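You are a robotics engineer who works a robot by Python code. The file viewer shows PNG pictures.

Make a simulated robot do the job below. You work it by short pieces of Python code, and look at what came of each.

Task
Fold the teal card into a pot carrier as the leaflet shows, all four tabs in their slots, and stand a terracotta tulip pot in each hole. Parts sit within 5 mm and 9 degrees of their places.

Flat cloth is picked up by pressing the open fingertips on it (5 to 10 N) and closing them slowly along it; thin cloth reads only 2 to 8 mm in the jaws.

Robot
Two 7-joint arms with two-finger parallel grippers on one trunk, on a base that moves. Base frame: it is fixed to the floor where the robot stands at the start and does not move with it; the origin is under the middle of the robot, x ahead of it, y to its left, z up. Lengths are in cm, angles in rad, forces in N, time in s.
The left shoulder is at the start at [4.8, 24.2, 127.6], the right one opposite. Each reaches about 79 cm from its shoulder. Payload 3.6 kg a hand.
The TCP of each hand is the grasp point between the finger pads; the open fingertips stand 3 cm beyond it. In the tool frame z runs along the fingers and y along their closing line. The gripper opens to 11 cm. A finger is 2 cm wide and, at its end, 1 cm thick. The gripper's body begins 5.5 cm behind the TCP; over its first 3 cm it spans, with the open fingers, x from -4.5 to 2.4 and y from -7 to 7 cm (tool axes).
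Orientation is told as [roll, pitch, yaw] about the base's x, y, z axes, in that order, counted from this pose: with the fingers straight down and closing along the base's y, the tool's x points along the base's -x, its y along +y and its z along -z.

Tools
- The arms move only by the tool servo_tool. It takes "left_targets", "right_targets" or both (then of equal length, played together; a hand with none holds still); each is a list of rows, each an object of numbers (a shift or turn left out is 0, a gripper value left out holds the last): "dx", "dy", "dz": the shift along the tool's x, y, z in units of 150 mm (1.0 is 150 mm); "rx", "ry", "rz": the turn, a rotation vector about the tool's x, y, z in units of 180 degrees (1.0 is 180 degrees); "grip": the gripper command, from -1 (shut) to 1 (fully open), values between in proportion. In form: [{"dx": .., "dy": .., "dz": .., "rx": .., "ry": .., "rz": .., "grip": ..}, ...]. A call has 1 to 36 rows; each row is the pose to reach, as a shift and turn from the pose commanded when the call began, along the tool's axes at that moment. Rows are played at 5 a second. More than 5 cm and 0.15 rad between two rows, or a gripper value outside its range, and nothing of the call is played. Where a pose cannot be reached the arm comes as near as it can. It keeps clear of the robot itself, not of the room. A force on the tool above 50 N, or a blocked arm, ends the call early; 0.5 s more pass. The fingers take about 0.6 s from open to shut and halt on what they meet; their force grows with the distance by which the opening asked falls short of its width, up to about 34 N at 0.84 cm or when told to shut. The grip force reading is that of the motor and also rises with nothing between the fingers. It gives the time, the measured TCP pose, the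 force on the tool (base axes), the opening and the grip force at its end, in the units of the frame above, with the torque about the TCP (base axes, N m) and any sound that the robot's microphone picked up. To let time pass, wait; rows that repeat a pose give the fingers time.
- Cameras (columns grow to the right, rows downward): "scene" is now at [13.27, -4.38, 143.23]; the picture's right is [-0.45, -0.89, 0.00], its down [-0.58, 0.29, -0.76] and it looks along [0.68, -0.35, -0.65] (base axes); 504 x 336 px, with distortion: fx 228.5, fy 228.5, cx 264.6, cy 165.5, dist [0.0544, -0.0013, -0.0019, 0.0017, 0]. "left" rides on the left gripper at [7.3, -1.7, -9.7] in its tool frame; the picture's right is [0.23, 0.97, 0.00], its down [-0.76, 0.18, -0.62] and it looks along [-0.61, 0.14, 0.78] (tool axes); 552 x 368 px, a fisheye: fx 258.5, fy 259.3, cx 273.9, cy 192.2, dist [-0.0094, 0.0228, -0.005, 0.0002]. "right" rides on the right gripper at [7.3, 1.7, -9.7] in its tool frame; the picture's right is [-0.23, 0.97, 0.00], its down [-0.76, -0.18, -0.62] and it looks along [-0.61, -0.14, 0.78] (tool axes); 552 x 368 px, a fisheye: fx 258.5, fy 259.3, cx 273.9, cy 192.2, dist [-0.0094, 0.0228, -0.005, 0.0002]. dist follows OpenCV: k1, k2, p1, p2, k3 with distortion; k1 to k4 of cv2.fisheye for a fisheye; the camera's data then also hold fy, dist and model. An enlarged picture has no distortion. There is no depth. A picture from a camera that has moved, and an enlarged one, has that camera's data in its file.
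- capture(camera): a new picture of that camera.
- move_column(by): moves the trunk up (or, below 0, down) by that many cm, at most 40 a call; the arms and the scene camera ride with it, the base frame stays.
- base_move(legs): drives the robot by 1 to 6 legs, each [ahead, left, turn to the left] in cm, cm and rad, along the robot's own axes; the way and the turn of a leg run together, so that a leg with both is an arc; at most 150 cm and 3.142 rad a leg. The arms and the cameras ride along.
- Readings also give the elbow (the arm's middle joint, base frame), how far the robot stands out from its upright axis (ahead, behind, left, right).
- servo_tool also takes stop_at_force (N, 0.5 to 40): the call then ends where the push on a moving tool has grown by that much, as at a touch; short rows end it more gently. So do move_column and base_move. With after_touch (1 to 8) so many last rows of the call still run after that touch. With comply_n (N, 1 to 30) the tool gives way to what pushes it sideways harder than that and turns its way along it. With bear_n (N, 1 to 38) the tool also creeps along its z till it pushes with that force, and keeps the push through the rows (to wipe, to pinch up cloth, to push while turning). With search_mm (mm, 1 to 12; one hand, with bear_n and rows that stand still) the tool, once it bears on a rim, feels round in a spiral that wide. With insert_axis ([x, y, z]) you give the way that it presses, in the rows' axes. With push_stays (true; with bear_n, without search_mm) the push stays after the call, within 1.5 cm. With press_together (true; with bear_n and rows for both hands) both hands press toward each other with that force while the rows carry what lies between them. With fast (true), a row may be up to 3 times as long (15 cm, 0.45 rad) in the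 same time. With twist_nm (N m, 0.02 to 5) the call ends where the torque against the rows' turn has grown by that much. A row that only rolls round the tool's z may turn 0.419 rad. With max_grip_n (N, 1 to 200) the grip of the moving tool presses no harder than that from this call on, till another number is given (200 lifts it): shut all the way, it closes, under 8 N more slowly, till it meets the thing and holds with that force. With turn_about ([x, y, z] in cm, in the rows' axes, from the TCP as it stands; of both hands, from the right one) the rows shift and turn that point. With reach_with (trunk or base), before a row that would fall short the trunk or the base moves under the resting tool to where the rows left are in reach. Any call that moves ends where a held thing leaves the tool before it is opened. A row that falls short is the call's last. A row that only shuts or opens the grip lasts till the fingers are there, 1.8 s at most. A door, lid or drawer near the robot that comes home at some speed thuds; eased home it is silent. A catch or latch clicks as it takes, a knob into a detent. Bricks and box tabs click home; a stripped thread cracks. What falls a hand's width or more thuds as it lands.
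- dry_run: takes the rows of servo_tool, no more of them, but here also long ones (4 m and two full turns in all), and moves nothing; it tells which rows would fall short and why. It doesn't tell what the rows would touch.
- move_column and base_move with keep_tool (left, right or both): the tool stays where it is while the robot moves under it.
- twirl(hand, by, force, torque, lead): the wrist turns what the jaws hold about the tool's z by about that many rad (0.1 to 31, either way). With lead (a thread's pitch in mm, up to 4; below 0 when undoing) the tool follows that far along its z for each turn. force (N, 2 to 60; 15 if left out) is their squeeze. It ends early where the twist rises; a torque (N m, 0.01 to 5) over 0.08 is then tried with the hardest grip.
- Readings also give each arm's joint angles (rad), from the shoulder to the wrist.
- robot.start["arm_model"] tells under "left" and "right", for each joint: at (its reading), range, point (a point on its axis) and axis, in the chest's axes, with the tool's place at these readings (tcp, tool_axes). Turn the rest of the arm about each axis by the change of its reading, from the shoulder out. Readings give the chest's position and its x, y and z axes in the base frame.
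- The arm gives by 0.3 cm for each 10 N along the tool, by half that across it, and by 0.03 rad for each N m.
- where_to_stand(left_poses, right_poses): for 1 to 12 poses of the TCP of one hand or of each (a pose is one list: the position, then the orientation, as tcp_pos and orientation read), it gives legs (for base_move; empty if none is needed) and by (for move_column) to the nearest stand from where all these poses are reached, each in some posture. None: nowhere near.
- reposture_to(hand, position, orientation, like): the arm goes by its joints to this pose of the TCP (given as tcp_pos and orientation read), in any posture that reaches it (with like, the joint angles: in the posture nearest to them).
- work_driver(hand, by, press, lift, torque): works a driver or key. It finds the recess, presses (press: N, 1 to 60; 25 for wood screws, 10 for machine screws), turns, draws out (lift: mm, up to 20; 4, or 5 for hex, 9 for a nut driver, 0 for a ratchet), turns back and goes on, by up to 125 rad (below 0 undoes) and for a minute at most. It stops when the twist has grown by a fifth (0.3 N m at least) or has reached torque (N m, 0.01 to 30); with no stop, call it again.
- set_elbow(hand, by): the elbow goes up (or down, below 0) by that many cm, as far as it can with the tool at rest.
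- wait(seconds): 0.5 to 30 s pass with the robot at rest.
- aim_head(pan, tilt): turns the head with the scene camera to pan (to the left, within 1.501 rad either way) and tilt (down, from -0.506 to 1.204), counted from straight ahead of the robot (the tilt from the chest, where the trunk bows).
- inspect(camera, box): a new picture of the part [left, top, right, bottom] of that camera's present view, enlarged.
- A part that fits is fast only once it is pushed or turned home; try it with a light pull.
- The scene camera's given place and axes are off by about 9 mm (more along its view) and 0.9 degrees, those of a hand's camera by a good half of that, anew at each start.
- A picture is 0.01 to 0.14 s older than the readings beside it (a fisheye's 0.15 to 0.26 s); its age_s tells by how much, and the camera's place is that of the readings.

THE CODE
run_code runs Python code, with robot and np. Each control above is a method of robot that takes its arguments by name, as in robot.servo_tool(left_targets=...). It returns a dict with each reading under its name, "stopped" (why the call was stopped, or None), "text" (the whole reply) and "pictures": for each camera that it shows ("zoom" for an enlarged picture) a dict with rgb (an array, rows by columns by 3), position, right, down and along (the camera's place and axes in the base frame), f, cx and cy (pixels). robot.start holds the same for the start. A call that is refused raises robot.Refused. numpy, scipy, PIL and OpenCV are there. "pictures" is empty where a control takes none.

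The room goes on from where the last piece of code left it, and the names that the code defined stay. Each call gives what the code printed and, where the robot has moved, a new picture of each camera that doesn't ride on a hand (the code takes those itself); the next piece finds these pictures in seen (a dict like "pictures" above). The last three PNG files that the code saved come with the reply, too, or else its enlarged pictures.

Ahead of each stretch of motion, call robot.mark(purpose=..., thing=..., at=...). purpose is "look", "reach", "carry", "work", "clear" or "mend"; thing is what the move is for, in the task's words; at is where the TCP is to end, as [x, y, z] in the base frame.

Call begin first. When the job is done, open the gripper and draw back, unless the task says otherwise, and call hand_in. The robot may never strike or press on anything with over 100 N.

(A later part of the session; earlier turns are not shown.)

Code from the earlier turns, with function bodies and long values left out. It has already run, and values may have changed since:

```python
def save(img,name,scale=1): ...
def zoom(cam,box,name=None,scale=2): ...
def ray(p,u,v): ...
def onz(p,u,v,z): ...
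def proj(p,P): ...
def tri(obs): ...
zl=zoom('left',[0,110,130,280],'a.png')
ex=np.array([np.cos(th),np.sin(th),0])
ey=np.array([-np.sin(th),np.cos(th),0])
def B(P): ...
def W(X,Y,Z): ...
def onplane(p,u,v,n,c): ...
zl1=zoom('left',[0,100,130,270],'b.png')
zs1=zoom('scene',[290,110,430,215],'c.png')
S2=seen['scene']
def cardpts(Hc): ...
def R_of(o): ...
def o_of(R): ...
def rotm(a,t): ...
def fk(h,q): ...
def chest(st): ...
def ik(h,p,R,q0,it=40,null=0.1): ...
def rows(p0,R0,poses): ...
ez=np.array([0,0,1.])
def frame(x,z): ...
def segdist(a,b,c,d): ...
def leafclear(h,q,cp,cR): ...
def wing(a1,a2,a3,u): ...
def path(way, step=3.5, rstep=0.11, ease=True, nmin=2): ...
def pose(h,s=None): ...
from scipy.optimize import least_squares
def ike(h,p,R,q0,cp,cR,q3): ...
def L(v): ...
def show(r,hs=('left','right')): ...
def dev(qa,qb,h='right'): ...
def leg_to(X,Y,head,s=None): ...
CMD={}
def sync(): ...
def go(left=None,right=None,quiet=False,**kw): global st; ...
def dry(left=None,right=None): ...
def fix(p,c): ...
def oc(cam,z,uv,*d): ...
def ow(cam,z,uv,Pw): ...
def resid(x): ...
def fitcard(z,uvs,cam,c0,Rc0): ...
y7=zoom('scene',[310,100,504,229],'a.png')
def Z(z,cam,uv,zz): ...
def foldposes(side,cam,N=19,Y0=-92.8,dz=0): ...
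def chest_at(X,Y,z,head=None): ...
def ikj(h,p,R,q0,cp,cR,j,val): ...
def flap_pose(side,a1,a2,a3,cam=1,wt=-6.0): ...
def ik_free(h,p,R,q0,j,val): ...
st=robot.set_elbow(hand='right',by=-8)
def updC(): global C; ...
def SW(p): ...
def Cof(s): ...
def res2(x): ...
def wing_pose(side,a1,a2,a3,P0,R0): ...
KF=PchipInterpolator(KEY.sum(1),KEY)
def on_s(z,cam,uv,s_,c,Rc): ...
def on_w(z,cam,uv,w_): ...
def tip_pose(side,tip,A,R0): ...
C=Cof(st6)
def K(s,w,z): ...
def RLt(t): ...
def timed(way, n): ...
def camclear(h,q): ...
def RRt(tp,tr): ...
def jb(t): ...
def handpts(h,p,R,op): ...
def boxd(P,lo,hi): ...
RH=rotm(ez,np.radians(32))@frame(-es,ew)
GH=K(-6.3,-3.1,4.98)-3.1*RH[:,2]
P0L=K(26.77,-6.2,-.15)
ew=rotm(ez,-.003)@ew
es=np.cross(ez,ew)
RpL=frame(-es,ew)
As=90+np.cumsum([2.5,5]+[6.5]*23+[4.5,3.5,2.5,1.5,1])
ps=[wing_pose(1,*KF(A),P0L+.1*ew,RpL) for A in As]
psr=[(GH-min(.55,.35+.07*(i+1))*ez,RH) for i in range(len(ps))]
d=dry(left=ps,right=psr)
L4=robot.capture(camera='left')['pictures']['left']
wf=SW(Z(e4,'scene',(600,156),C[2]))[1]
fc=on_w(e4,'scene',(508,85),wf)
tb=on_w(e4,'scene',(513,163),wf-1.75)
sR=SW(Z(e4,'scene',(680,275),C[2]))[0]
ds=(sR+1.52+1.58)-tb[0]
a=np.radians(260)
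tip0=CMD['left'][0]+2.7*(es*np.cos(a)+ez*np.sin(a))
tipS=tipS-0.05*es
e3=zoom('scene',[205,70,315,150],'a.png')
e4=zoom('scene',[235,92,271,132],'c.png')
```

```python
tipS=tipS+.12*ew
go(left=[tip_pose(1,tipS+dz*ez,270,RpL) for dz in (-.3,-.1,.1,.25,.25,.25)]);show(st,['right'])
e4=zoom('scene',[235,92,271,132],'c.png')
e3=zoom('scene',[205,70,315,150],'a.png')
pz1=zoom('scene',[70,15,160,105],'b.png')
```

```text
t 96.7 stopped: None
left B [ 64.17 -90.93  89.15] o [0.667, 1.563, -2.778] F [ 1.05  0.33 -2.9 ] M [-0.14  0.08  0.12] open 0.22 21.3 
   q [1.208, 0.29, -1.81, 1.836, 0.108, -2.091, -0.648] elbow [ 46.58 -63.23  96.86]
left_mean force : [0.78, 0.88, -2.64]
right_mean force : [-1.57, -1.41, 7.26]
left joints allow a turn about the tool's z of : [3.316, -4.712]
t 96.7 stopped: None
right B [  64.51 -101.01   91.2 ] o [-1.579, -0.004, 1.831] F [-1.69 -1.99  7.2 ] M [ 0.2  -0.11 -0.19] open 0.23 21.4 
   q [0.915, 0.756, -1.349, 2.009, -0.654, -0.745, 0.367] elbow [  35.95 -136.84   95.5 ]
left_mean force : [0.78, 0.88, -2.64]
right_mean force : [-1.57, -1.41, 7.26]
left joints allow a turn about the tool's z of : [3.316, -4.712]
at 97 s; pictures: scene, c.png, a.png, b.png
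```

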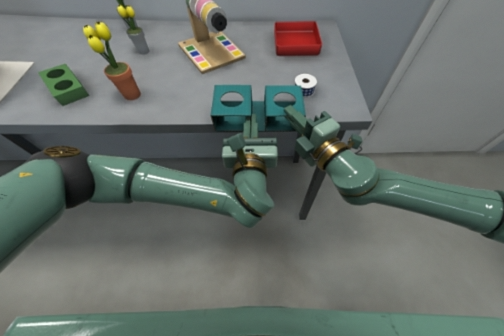

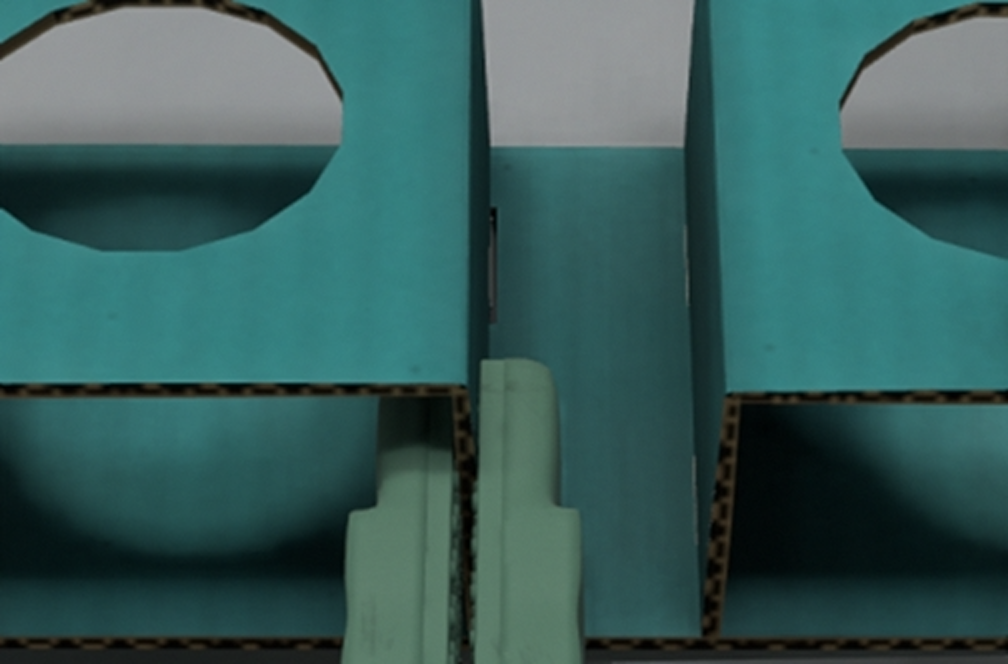

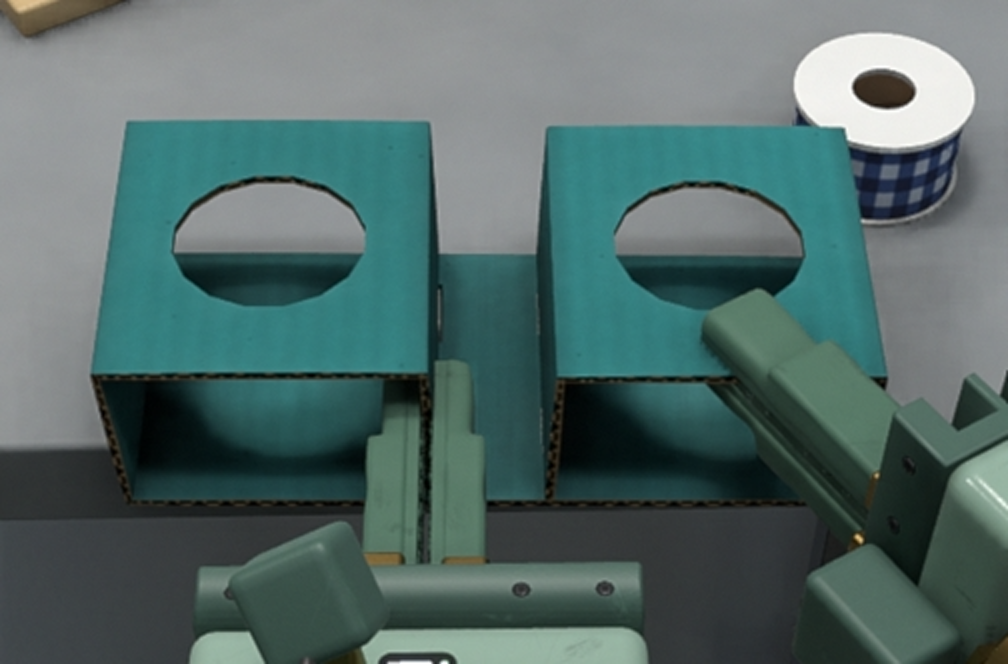

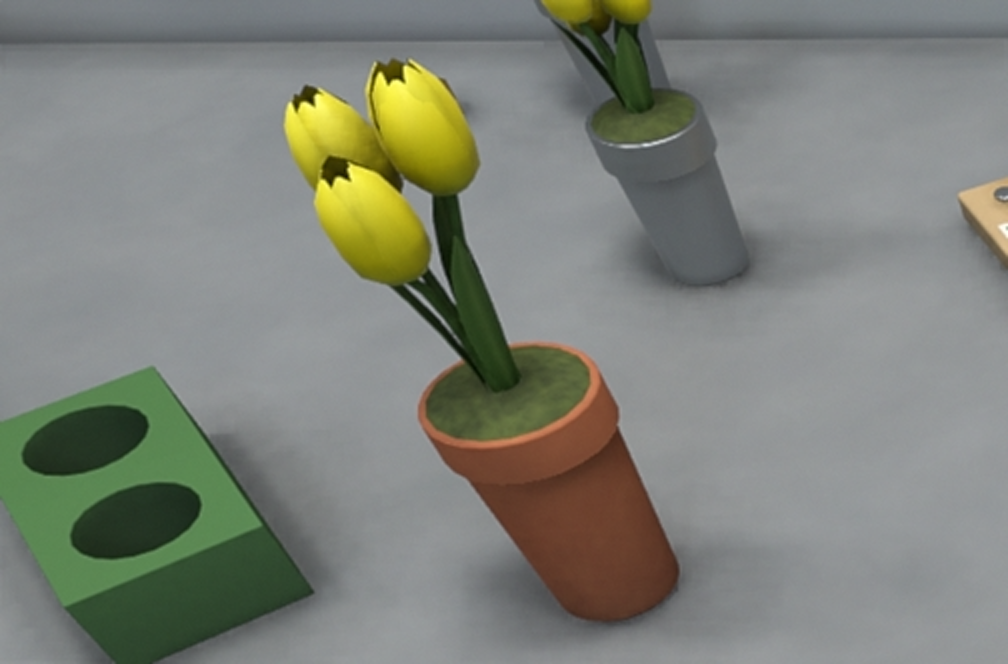

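```python
import itertools
def T(*obs): return tri([(fix(z,c),uv[0]/2-.25,uv[1]/2-.25) for z,c,uv in obs])
X,e=T((y7,'scene',(169,458)),(pz1,'scene',(511,394)),(zs1,'scene',(553,369)));print('rim centre',B(X),e);rimR=X
for uv in [(419,410),(603,378),(480,448),(540,342),(560,428),(450,365)]: print(np.linalg.norm(Z(pz1,'scene',uv,X[2])-X).round(2),end=' ')
print('\nbase',[B(Z(pz1,'scene',uv,86.05)) for uv in [(562,605),(610,620),(655,605),(679,572)]])
A=[(184,377),(231,349),(229,411)];Bq=[(306,95),(393,69),(335,167)]
best=min(itertools.permutations(Bq),key=lambda P:sum(sum(T((y7,'scene',a),(pz1,'scene',b))[1]) for a,b in zip(A,P)))
for a,b in zip(A,best):
    Xf,e=T((y7,'scene',a),(pz1,'scene',b));d=B(Xf)-B(X);print(B(Xf),np.round(e,2),np.hypot(*d[:2]).round(2),np.degrees(np.arctan2(d[1],d[0])).round())
S2x=dict(S2)
XL,e=T((zl,'left',(812,553)),(zl1,'left',(985,471)),(S2,'scene',(341/1.5,733/1.5)));print('left rim',B(XL),e)
img=S2['rgb'][215:270,78:145];save(img,'a.png',14)
z=robot.start['pictures']['scene']
for a,b in [((590,710),(848,562)),((668,664),(908,530))]:
    Xf,e=T((zl,'left',a),(zl1,'left',b));d=B(Xf)-B(XL);print(B(Xf),np.round(e,2),np.hypot(*d[:2]).round(2),np.degrees(np.arctan2(d[1],d[0])).round())
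```

```text
rim centre [ 78.04 -59.01  93.52] [0.16731607927887582, 0.17046581741831032, 0.11591498694628034]
2.75 2.89 2.49 3.07 2.55 3.1 
base [array([ 76.89, -57.4 ,  86.05]), array([ 76.1 , -59.31,  86.05]), array([ 76.86, -60.68,  86.05]), array([ 78.6 , -61.06,  86.05])]
[ 79.02 -57.6  102.51] [0.05 0.05] 1.72 55.0
[ 79.03 -60.47 103.27] [0.02 0.02] 1.77 -56.0
[ 76.45 -58.95 101.86] [0.07 0.07] 1.59 178.0
left rim [76.13 23.23 93.62] [0.20133572314006135, 0.13481986654915715, 0.22085392177613755]
[ 77.12  21.57 103.27] [0.04 0.04] 1.94 -59.0
[ 74.55  23.51 101.93] [0.02 0.02] 1.61 170.0
at 97 s; pictures: a.png
```

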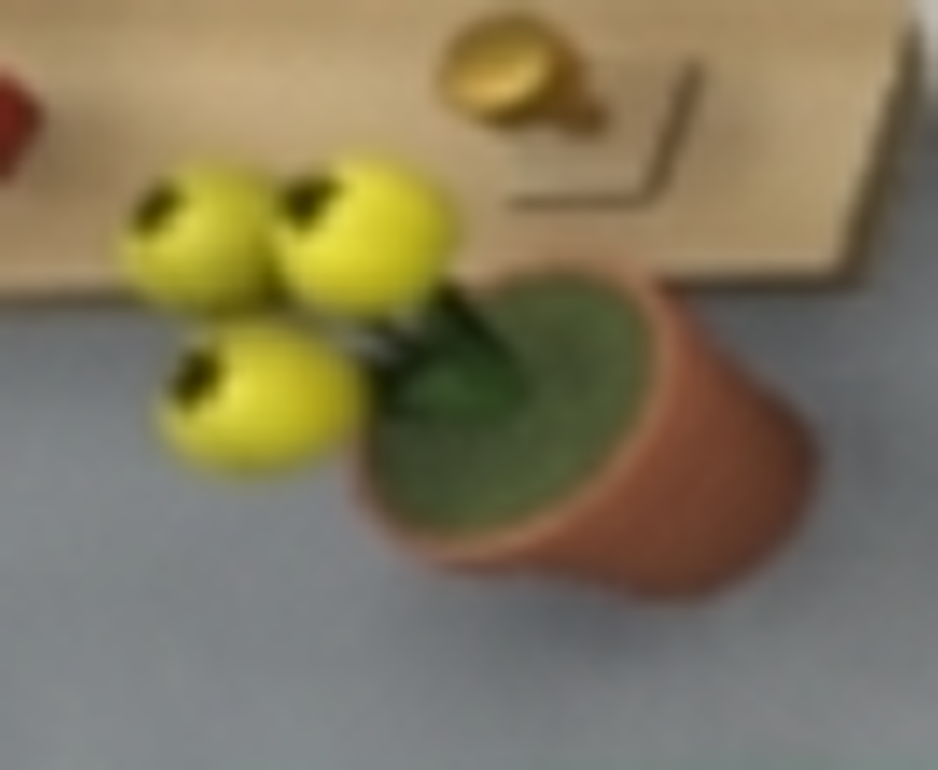

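```python
pl0,Rl0=tip_pose(1,tipS-.1*ez,270,RpL)
back=GH-7*RH[:,2]-3*es
robot.mark(purpose='clear',thing='pot carrier',at=L(back))
psr=[(GH-.2*ez,RH,None),(GH-.15*ez,RH,2.6),(GH-.15*ez,RH,2.6),(GH-.15*ez-.3*RH[:,2],RH,2.6),(GH-.15*ez-1.5*RH[:,2],RH,2.6),(GH-.1*ez-3.3*RH[:,2],RH,2.6),(GH-5*RH[:,2]-.5*es,RH,2.6),(GH-6.4*RH[:,2]-2*es,RH,4),(back,RH,5)]
go(left=[(pl0,Rl0)]*len(psr),right=psr)
pl1=pl0+7*ew+6*es
robot.mark(purpose='carry',thing='pot carrier',at=L(pl1))
ps=path([(pl0,Rl0),(pl0+.5*ez+.5*es+.2*ew,Rl0),(pl1+.5*ez-.3*ew,Rl0),(pl1+.05*ez,Rl0)],step=1.3)
d=dry(left=ps);print(d)
if 'short' not in d and not st['stopped']:
    go(left=ps)
    go(left=[(pl1-dz*ez,Rl0) for dz in (.05,.12,.2)],stop_at_force=2)
e3=zoom('scene',[190,55,310,140],'a.png')
```

```text
t 99.2 stopped: None
left B [ 64.02 -90.95  88.92] o [0.438, 1.568, -3.012] F [-0.3  -0.72  1.6 ] M [-0.14 -0.05  0.  ] open 0.19 21.3 
   q [1.204, 0.29, -1.819, 1.827, 0.098, -2.086, -0.644] elbow [ 46.33 -62.79  96.7 ]
right B [  58.78 -107.63   91.41] o [-1.567, -0.005, 1.836] F [-0.1  -0.03  0.1 ] M [ 0.02  0.03 -0.03] open 5.05 0.0 
   q [0.782, 1.038, -1.319, 2.217, -0.826, -0.73, 0.515] elbow [  29.82 -142.62   98.88]
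left joints allow a turn about the tool's z of : [3.316, -4.712]
right joints allow a turn about the tool's z of : [5.236, -4.189]
every row is in reach
t 101.2 stopped: None
left B [ 71.12 -84.83  88.86] o [0.055, 1.567, 2.9] F [0.35 0.21 0.4 ] M [-0.07 -0.   -0.01] open 0.19 21.1 
   q [1.356, 0.419, -1.892, 1.737, 0.063, -1.815, -0.614] elbow [ 47.62 -58.88 100.95]
left joints allow a turn about the tool's z of : [2.967, -5.061]
t 102.5 stopped: stopped in row 3 (left hand): the force on the tool changed by as much as was asked; the commanded pose now lies on the row's line, as far along as the tool got
left B [ 71.09 -84.84  88.74] o [0.82, 1.566, -2.62] F [-0.35  0.1   1.8 ] M [-0.16 -0.06  0.02] open 0.22 20.9 
   q [1.351, 0.417, -1.888, 1.731, 0.059, -1.815, -0.611] elbow [ 47.48 -58.82 100.84]
left joints allow a turn about the tool's z of : [2.967, -5.061]
stopped in row 3 (left hand) : the force on the tool changed by as much as was asked; the commanded pose now lies on the row's line, as far along as the tool got
at 102 s; pictures: scene, a.png
```

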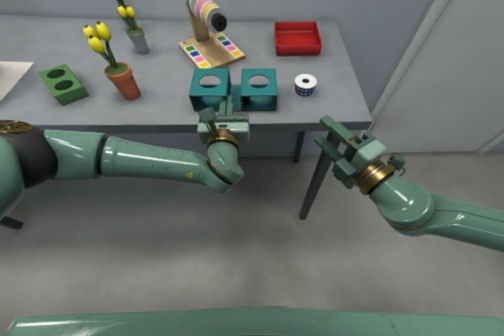

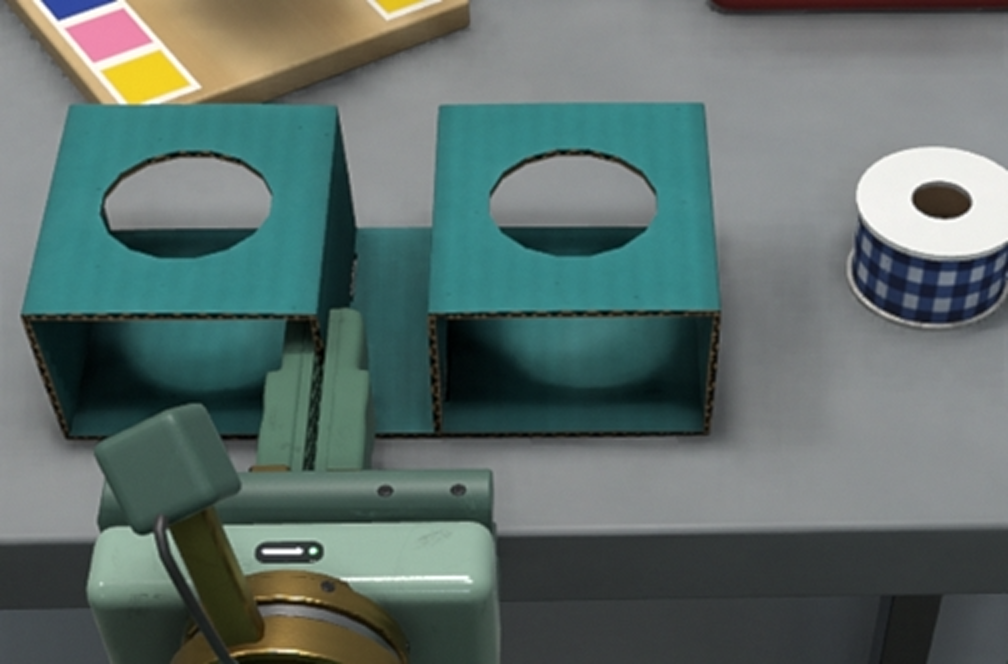

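```python
pl0,Rl0=CMD['left']
RP=rotm(es,np.radians(10))@frame(ez,ew);print(B(RP[:,2]))
potA=W(78.15,-59.1,92.9);GA=potA-1.0*RP[:,2]
robot.mark(purpose='clear',thing='pot carrier',at=L(pl0-3*ew))
go(left=[(pl0,Rl0,1.6),(pl0,Rl0,1.6),(pl0,Rl0,1.6),(pl0-.5*ew+.1*ez,Rl0,1.6),(pl0-1.7*ew+.3*ez,Rl0,1.6),(pl0-3.2*ew+.5*ez,Rl0,1.6)])
robot.mark(purpose='reach',thing='terracotta tulip pot',at=L(GA))
ps=path([CMD['left']+(1.6,),(pl0-4.5*ew+3*es+1.6*ez,Rl0,2.5),(GA-9*ew-4*es,RP,8.5),(GA-7*ew,RP,8.5)],step=2.6)
d=dry(left=ps+[(GA,RP)]);print(d)
if 'short' not in d and not st['stopped']: go(left=ps)
e3=zoom('scene',[180,55,300,140],'a.png')
lp=zoom('left',[180,0,380,200],'b.png')
```

```text
[ 0.98  0.   -0.17]
t 104.3 stopped: None
left B [ 67.76 -84.99  89.21] o [0.734, 1.565, -2.705] F [-0.76  0.08  0.2 ] M [-0.03 -0.01 -0.02] open 1.62 0.1 
   q [1.297, 0.45, -1.857, 1.854, 0.061, -1.925, -0.63] elbow [ 46.6  -58.34  99.93]
left joints allow a turn about the tool's z of : [3.142, -5.061]
every row is in reach
t 107.1 stopped: None
left B [ 70.22 -59.24  93.24] o [-0.008, 1.395, 2.834] F [-0.24  0.45 -0.2 ] M [0.02 0.01 0.01] open 8.51 0.1 
   q [1.705, 1.189, -2.108, 2.026, -0.173, -1.108, -0.761] elbow [ 34.89 -40.9  111.23]
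left joints allow a turn about the tool's z of : [2.443, -6.283]
at 107 s; pictures: scene, a.png, b.png
```

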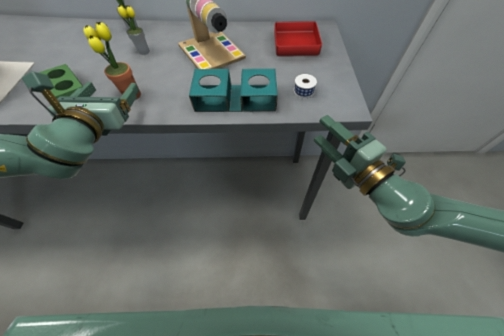

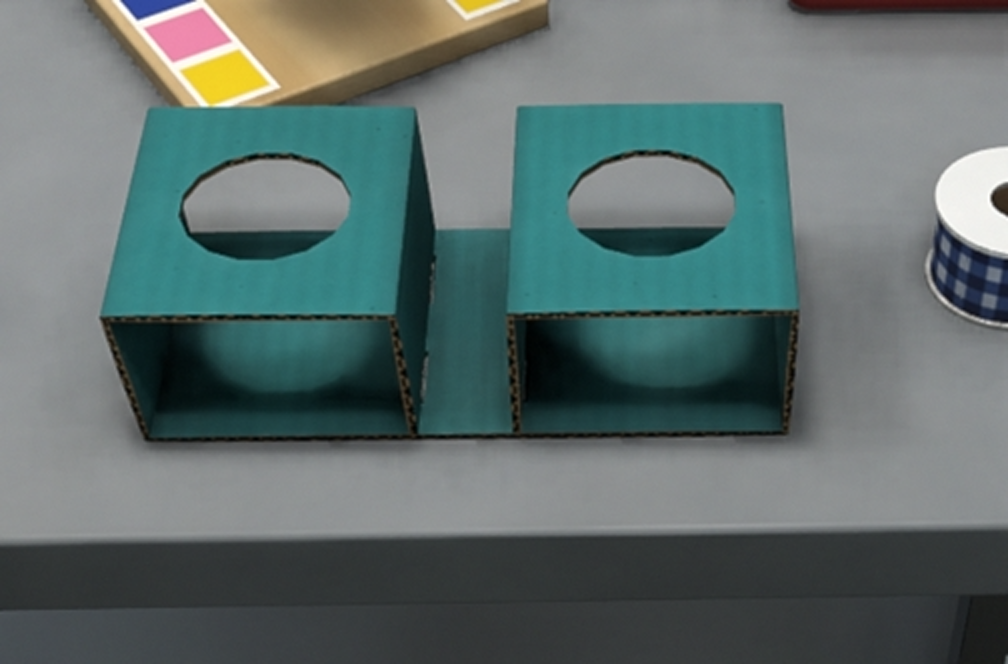

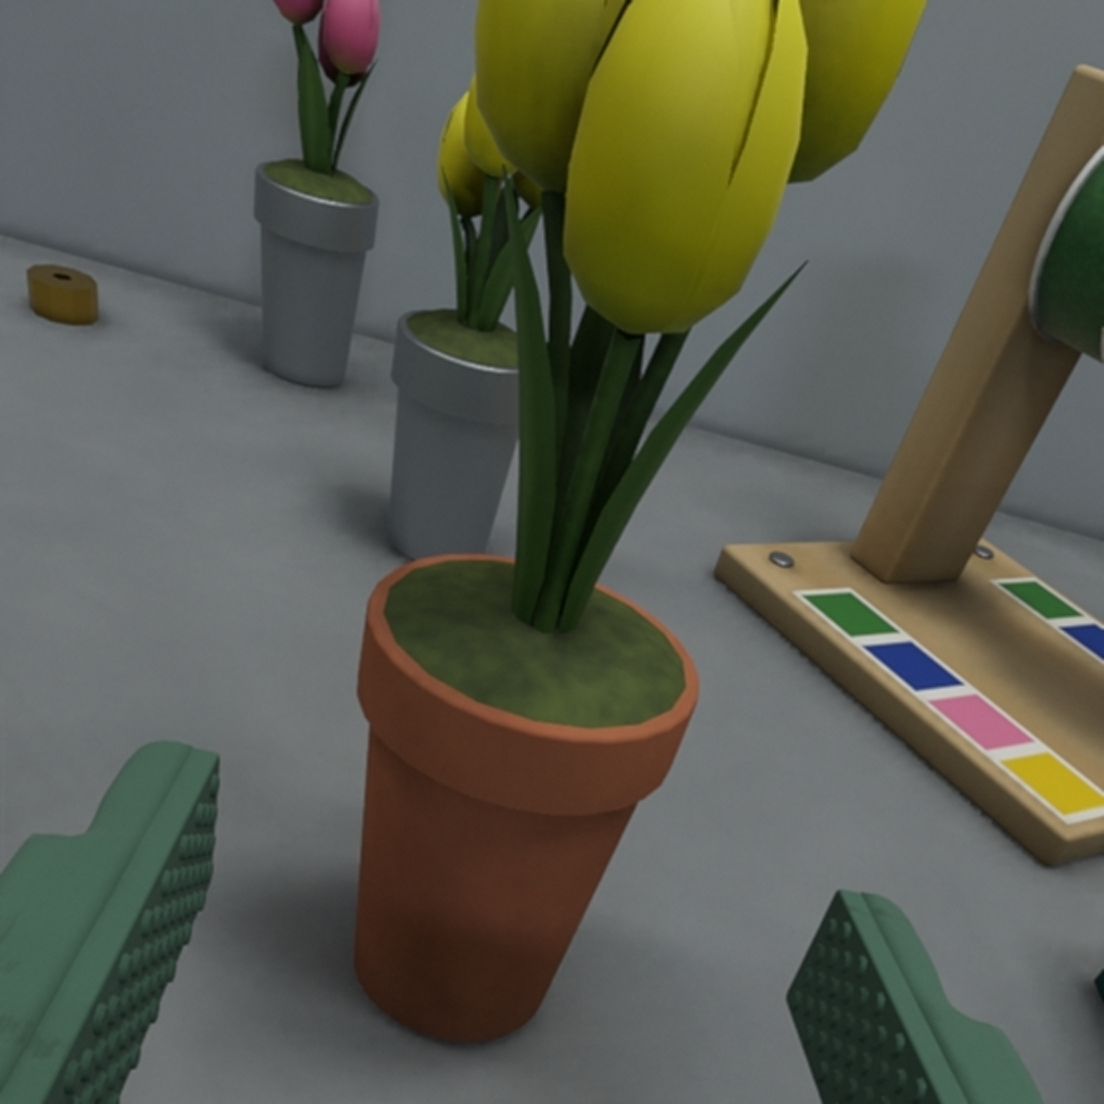

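```python
def fitpot(z,cam,top,base,zt=None):
    def f_(x):
        zz=x[2] if zt is None else zt
        return np.r_[[np.linalg.norm(Z(z,cam,uv,zz)[:2]-x[:2])-x[3] for uv in top],[np.linalg.norm(Z(z,cam,uv,86.05)[:2]-x[:2])-x[4] for uv in base],(x[2]-93.5)*.05,(x[4]-2)*.2]
    c0=np.mean([Z(z,cam,uv,93.5) for uv in top],0)
    s=least_squares(f_,np.r_[c0,2.8,2]);return s.x,np.abs(s.fun).max()
v,e=fitpot(lp,'left',[(367,610),(385,578),(440,556),(485,555),(620,594),(680,642),(698,690),(680,724),(630,740),(560,738),(480,716),(410,677)],[(357,970),(385,1012),(430,1038),(480,1042),(525,1024)]);print(B(v[:3]),v[3:],e)
v2,e=fitpot(pz1,'scene',[(419,410),(603,378),(480,448),(540,342),(560,428),(450,365)],[(562,605),(610,620),(655,605),(679,572)]);print(B(v2[:3]),v2[3:],e)
cs=[Z(e3,'scene',uv,91.22) for uv in [(148,108),(416,108),(396,315),(101,316),(517,106),(783,103),(800,309),(507,313)]]
print(np.array([B(c) for c in cs]))
holeL,holeR=np.mean(cs[:4],0),np.mean(cs[4:],0);print(B(holeL),B(holeR))
def circ(z,cam,uvs,zz):
    Pq=np.array([Z(z,cam,uv,zz)[:2] for uv in uvs]);s=least_squares(lambda x:np.linalg.norm(Pq-x[:2],axis=1)-x[2],np.r_[Pq.mean(0),2.7]);return np.r_[s.x[:2],zz],s.x[2],np.abs(s.fun).max()
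for uvs in ([(179,212),(265,153),(351,203),(260,260),(207,170),(325,168),(330,240),(200,246)],[(567,203),(652,150),(736,203),(652,256),(592,166),(712,166),(712,240),(592,240)]):
    c,r_,e=circ(e3,'scene',uvs,91.22);print(B(c),r_,e)
```

```text
[ 78.21 -58.94  93.66] [2.76 2.01] 0.035093328635363186
[ 78.16 -59.06  93.65] [2.8  2.07] 0.05783459214689879
[[ 82.32 -76.01  91.22]
 [ 82.26 -84.96  91.22]
 [ 71.98 -84.98  91.22]
 [ 72.02 -76.04  91.22]
 [ 82.35 -88.34  91.22]
 [ 82.46 -97.31  91.22]
 [ 72.13 -97.33  91.22]
 [ 72.03 -88.36  91.22]]
[ 77.14 -80.5   91.22] [ 77.24 -92.84  91.22]
[ 77.19 -80.45  91.22] 2.699950382676017 0.11551900013910554
[ 77.3  -92.83  91.22] 2.6820112391165325 0.04463877841457764
at 107 s; pictures: none, as the robot has not moved
```

```python
holeL,holeR=W(77.2,-80.47,91.22),W(77.28,-92.82,91.22)
potA=W(78.2,-58.97,93.0);GA=potA-1.0*RP[:,2]
robot.mark(purpose='reach',thing='terracotta tulip pot',at=L(GA))
go(left=path([CMD['left']+(8.5,),(GA,RP,7.5)],step=1.5))
go(left=[(GA,RP,0)],max_grip_n=16)
stA=st
lp2=zoom('left',[180,40,380,240],'b.png')
offA=pose('left')[0]-potA
PR=np.r_[holeR[:2],93.0+.28]-1.0*RP[:,2]
if 5<st['left_opening']<6:
    robot.mark(purpose='carry',thing='terracotta tulip pot',at=L(PR))
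    ps=path([(GA,RP),(GA+5.3*ez-3*es,RP),(GA+7*ez-11*es,RP),(PR+6.7*ez+2*es,RP),(PR+5.8*ez,RP)],step=2.8)
    d=dry(left=ps+[(PR,RP)]);print(d)
    if 'short' not in d: go(left=ps)
e3=zoom('scene',[205,30,315,130],'a.png')
lp3=zoom('left',[180,40,380,240],'c.png')
```

```text
t 108.5 stopped: None
left B [ 77.19 -59.11  93.26] o [-0.006, 1.395, 2.834] F [-0.6   0.23 -0.8 ] M [-0.    0.04 -0.01] open 7.59 0.1 
   q [1.731, 1.03, -2.093, 1.766, -0.159, -0.962, -0.744] elbow [ 39.1  -43.77 111.61]
left joints allow a turn about the tool's z of : [2.618, -6.283]
t 110.6 stopped: None
left B [ 77.16 -59.12  93.29] o [-0.002, 1.396, 2.841] F [ 0.19  0.06 -1.  ] M [-0.01  0.02 -0.02] open 5.52 16.1 
   q [1.73, 1.033, -2.091, 1.77, -0.159, -0.963, -0.745] elbow [ 39.1  -43.77 111.61]
left_mean force : [0.08, 0.12, -0.11]
right_mean force : [-0.12, -0.07, 0.11]
left joints allow a turn about the tool's z of : [2.618, -6.283]
every row is in reach
t 114.0 stopped: None
left B [ 76.06 -92.84  99.49] o [-0.002, 1.396, 2.841] F [ 0.18 -0.26 -1.  ] M [ 0.02  0.04 -0.01] open 5.52 15.9 
   q [1.684, 0.206, -1.822, 1.628, 0.571, -1.714, -0.806] elbow [ 51.56 -65.77 110.69]
left joints allow a turn about the tool's z of : [2.793, -4.712]
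at 114 s; pictures: scene, b.png, a.png, c.png
```

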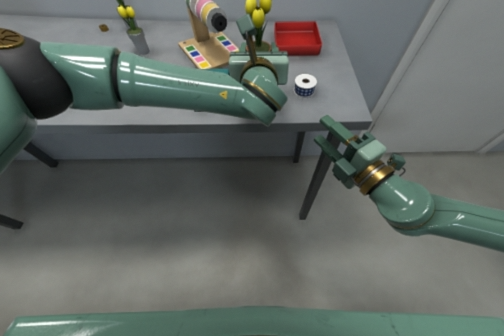

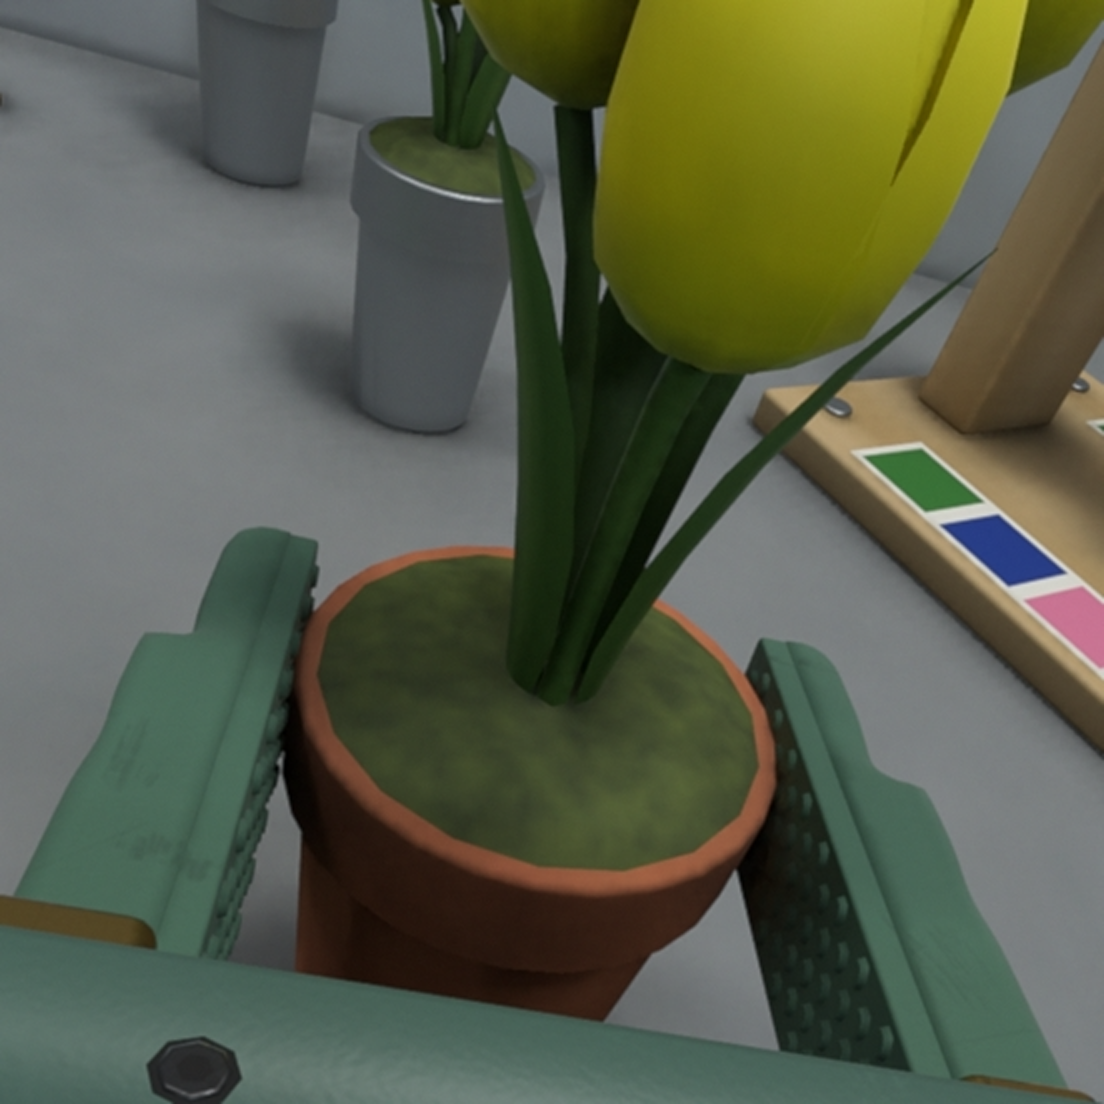

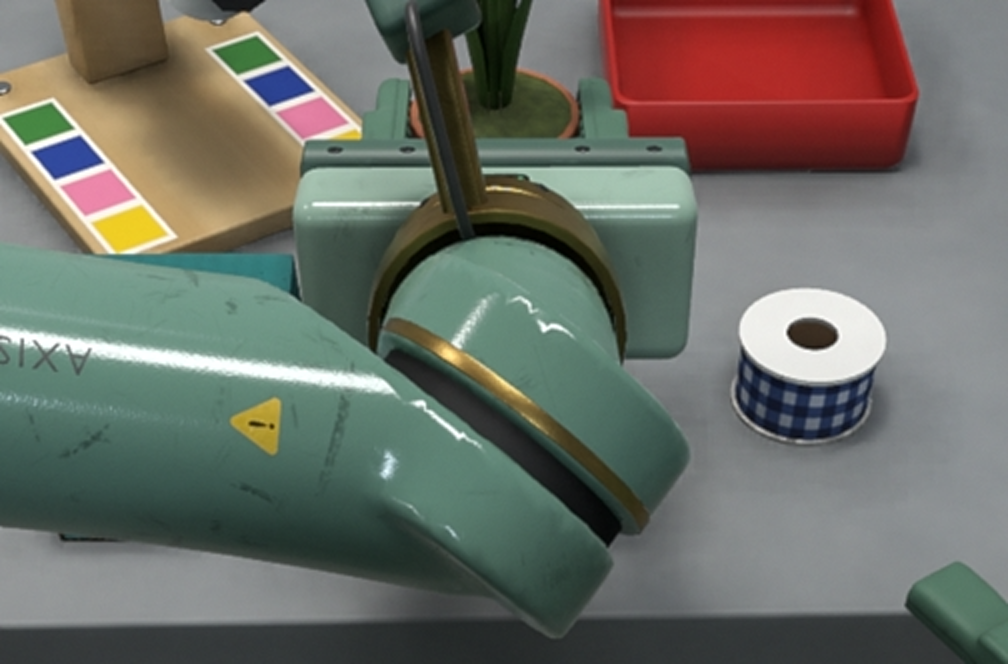

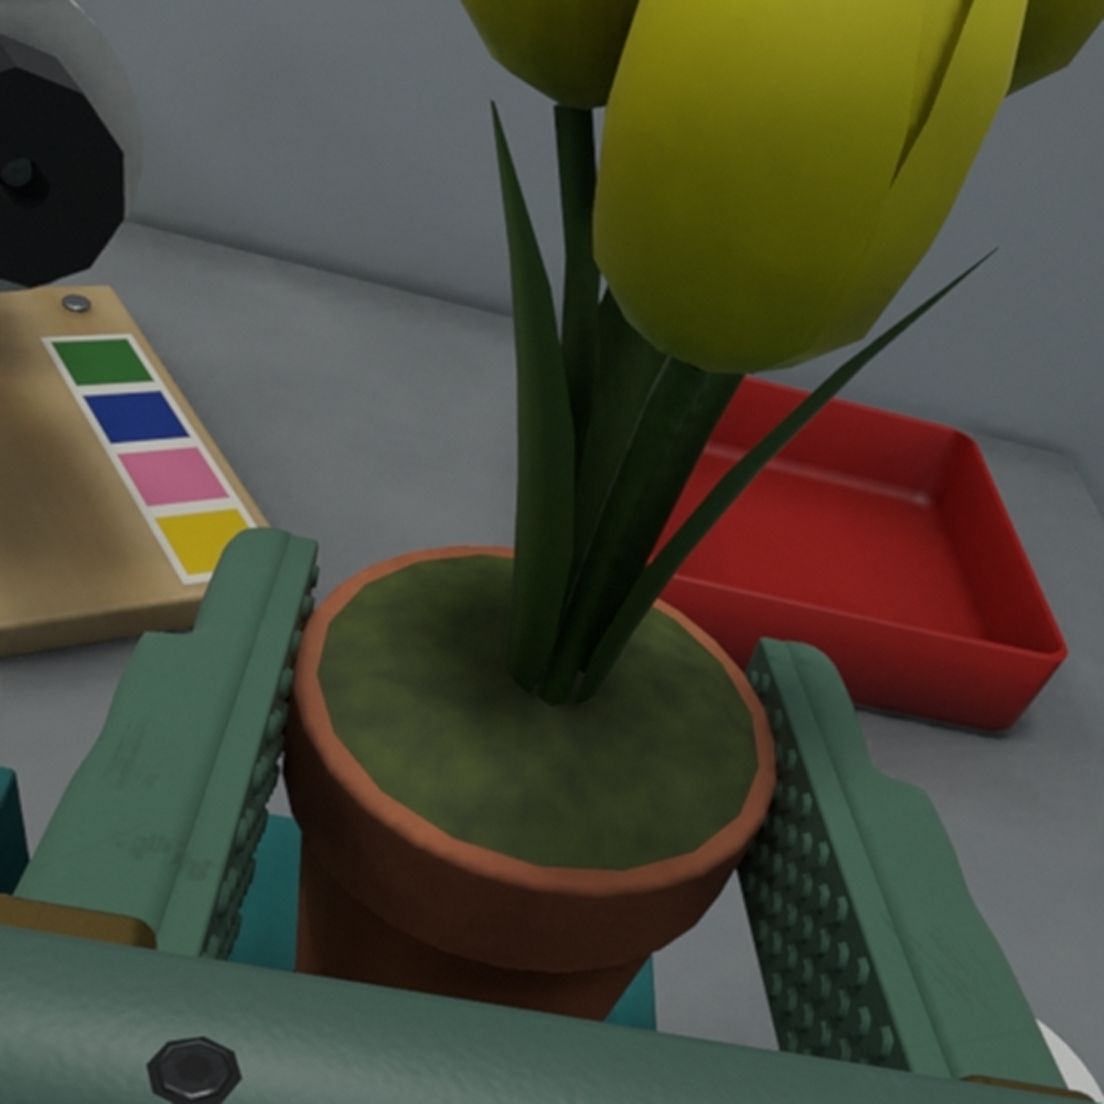

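```python
fe,re_=B(Z(lp3,'left',(285,817),91.22)),B(Z(lp3,'left',(655,990),91.22))
rim=[(297,660),(335,590),(400,556),(480,546),(700,630),(760,705),(776,775),(755,835),(690,884),(600,897),(500,884),(400,835),(325,755)]
c,r_,e=circ(lp3,'left',rim,93.65+6.2);print('rim',B(c),r_,e,'hole by edges',fe[0]-5.17,re_[1]+4.48)
err=np.array([fe[0]-5.17,re_[1]+4.48])-B(c)[:2];print(err)
if np.abs(err).max()<.45:
    PR2=PR+0.12*ex
    go(left=[(PR2+dz*ez,RP) for dz in (5.5,5,4.5,4,3.5,3,2.5,2,1.5,1,.6,.3,.1,-.05,-.2,-.35)],stop_at_force=3)
R4=zoom('right',[150,0,400,200],'a.png')
lp3=zoom('left',[180,40,380,240],'c.png')
```

```text
rim [ 77.12 -92.92  99.85] 2.7346767113539805 0.0680537306095017 hole by edges 77.27238942948017 -92.66644093051673
[0.15 0.26]
t 117.6 stopped: stopped in row 15 (left hand): the force on the tool changed by as much as was asked; the commanded pose now lies on the row's line, as far along as the tool got
left B [ 76.26 -93.04  93.59] o [-0.004, 1.396, 2.839] F [-0.35 -0.21 -0.7 ] M [-0.05  0.    0.01] open 5.52 16.6 
   q [1.595, 0.168, -1.899, 1.529, 0.459, -1.665, -0.733] elbow [ 51.24 -67.16 107.66]
left joints allow a turn about the tool's z of : [2.793, -4.887]
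stopped in row 15 (left hand) : the force on the tool changed by as much as was asked; the commanded pose now lies on the row's line, as far along as the tool got
at 118 s; pictures: scene, a.png, c.png
```

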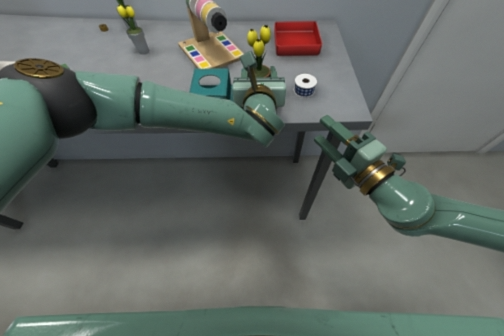

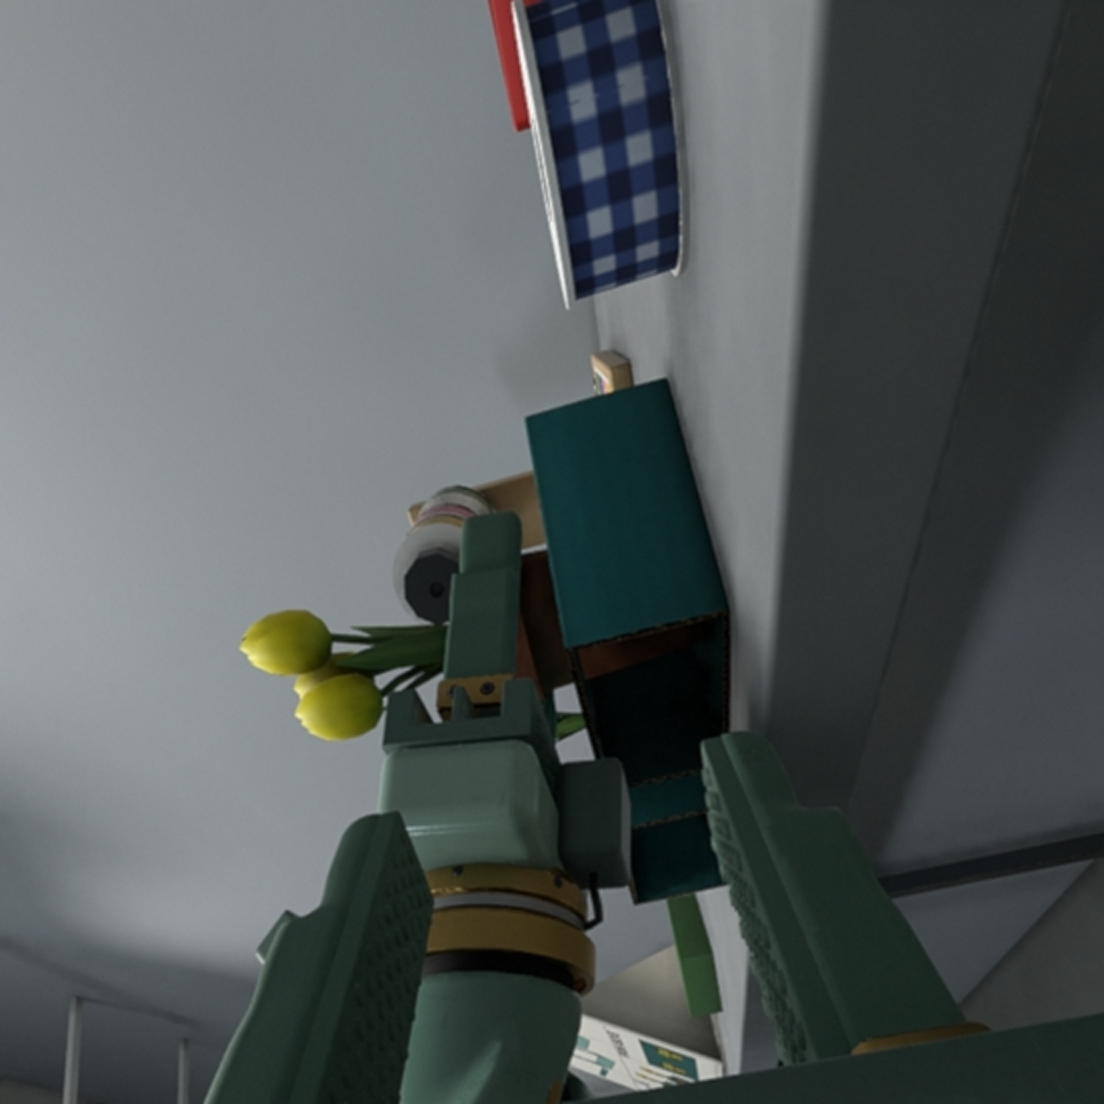

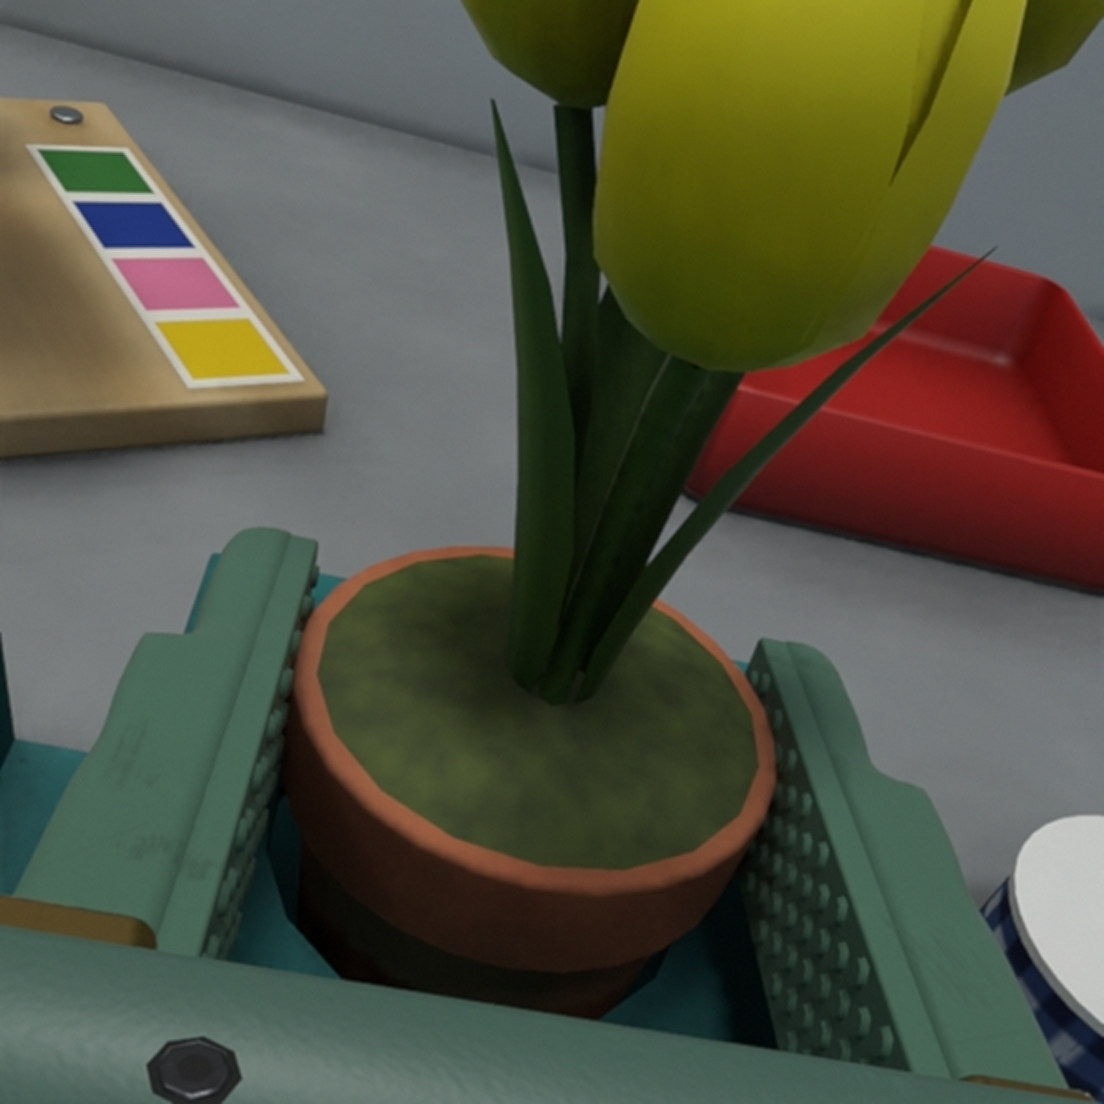

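```python
cn=B(Z(lp3,'left',(213,555),91.22));c,r_,e=circ(lp3,'left',rim,93.95);print(cn,B(c),'hole',cn[0]-5.17,cn[1]-4.48)
print(np.array([B(Z(lp3,'left',uv,91.22))-B(c) for uv in [(267,850),(287,915),(340,978),(672,950),(657,978),(603,1018)]]))
hc,hr,e=circ(lp3,'left',[(267,850),(287,915),(340,978),(672,950),(657,978),(603,1018)],91.22);print(B(hc),hr,e)
```

```text
[ 81.88 -88.62  91.22] [ 76.96 -93.01  93.95] hole 76.71191371781308 -93.10416120392685
[[-0.42  2.67 -2.73]
 [-1.32  2.29 -2.73]
 [-2.05  1.58 -2.73]
 [-0.87 -2.31 -2.73]
 [-1.33 -2.1  -2.73]
 [-2.02 -1.42 -2.73]]
[ 77.06 -92.91  91.22] 2.611812249896043 0.012424414798350547
at 118 s; pictures: none, as the robot has not moved
```

```python
p0,R0_=CMD['left']
robot.mark(purpose='clear',thing='terracotta tulip pot',at=L(p0-7*ew))
go(left=[(p0-.03*ez,R0_,7.0),(p0-.03*ez,R0_,8.5),(p0,R0_,8.5),(p0-.3*ew+.1*ez,R0_,8.5),(p0-1.5*ew+.3*ez,R0_,8.5),(p0-3.5*ew+.6*ez,R0_,8.5),(p0-5.8*ew+.9*ez,R0_,8.5)])
potB=W(76.3,23.3,93.0);GB=potB-1.0*RP[:,2];DY=60.5
robot.mark(purpose='reach',thing='second terracotta tulip pot',at=L(GB))
ps=path([CMD['left'],(p0-9*ew+6*es+1.2*ez,RP),(GB-DY*ey-9.5*ex+.5*ez,RP)],step=4)
d=dry(left=ps+[(GB-DY*ey,RP),(GB-DY*ey+7*ez-10*ex,RP)]);print(d)
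if 'short' not in d and not st['stopped']:
    go(left=ps)
    e3=zoom('scene',[180,15,330,125],'a.png')
    st=robot.base_move(legs=[leg_to(11,-92.5+DY,st['robot x, y, heading'][2])]);show(st);sync();print(B(np.array(st['robot x, y, heading'])))
    lp=zoom('left',[180,0,380,200],'b.png')
    L4=robot.capture(camera='left')['pictures']['left'];save(L4['rgb'],'c.png',2)
```

```text
t 119.7 stopped: None
left B [ 70.6  -93.    94.45] o [-0.003, 1.393, 2.837] F [-0.57 -0.18  0.7 ] M [-0.01 -0.03  0.  ] open 8.51 0.0 
   q [1.527, 0.225, -1.822, 1.768, 0.517, -1.93, -0.695] elbow [ 50.74 -65.07 105.66]
left joints allow a turn about the tool's z of : [2.967, -4.712]
every row is in reach
t 123.1 stopped: None
left B [ 65.85 -36.88  93.72] o [-0.002, 1.396, 2.841] F [-0.93 -0.71 -0.1 ] M [-0.01  0.02 -0.04] open 8.51 0.0 
   q [1.695, 1.614, -2.053, 1.679, -1.248, -0.443, -0.124] elbow [ 22.44 -37.41 112.44]
left joints allow a turn about the tool's z of : [2.793, -3.142]
t 127.2 stopped: None
left B [64.86 24.31 93.65] o [-0.004, 1.394, 2.85] F [-0.99  0.84  0.3 ] M [ 0.01 -0.01  0.02] open 8.51 0.1 
   q [1.695, 1.613, -2.051, 1.679, -1.241, -0.443, -0.131] elbow [ 21.34  23.12 112.09]
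right B [ 58.73 -46.43  91.46] o [-1.567, -0.004, 1.849] F [-0.11  1.01 -0.3 ] M [ 0.    0.02 -0.04] open 5.05 0.1 
   q [0.782, 1.04, -1.319, 2.22, -0.824, -0.731, 0.511] elbow [ 30.36 -81.76  98.91]
[ 11.2  -32.18  -0.31]
at 127 s; pictures: scene, a.png, b.png, c.png
```

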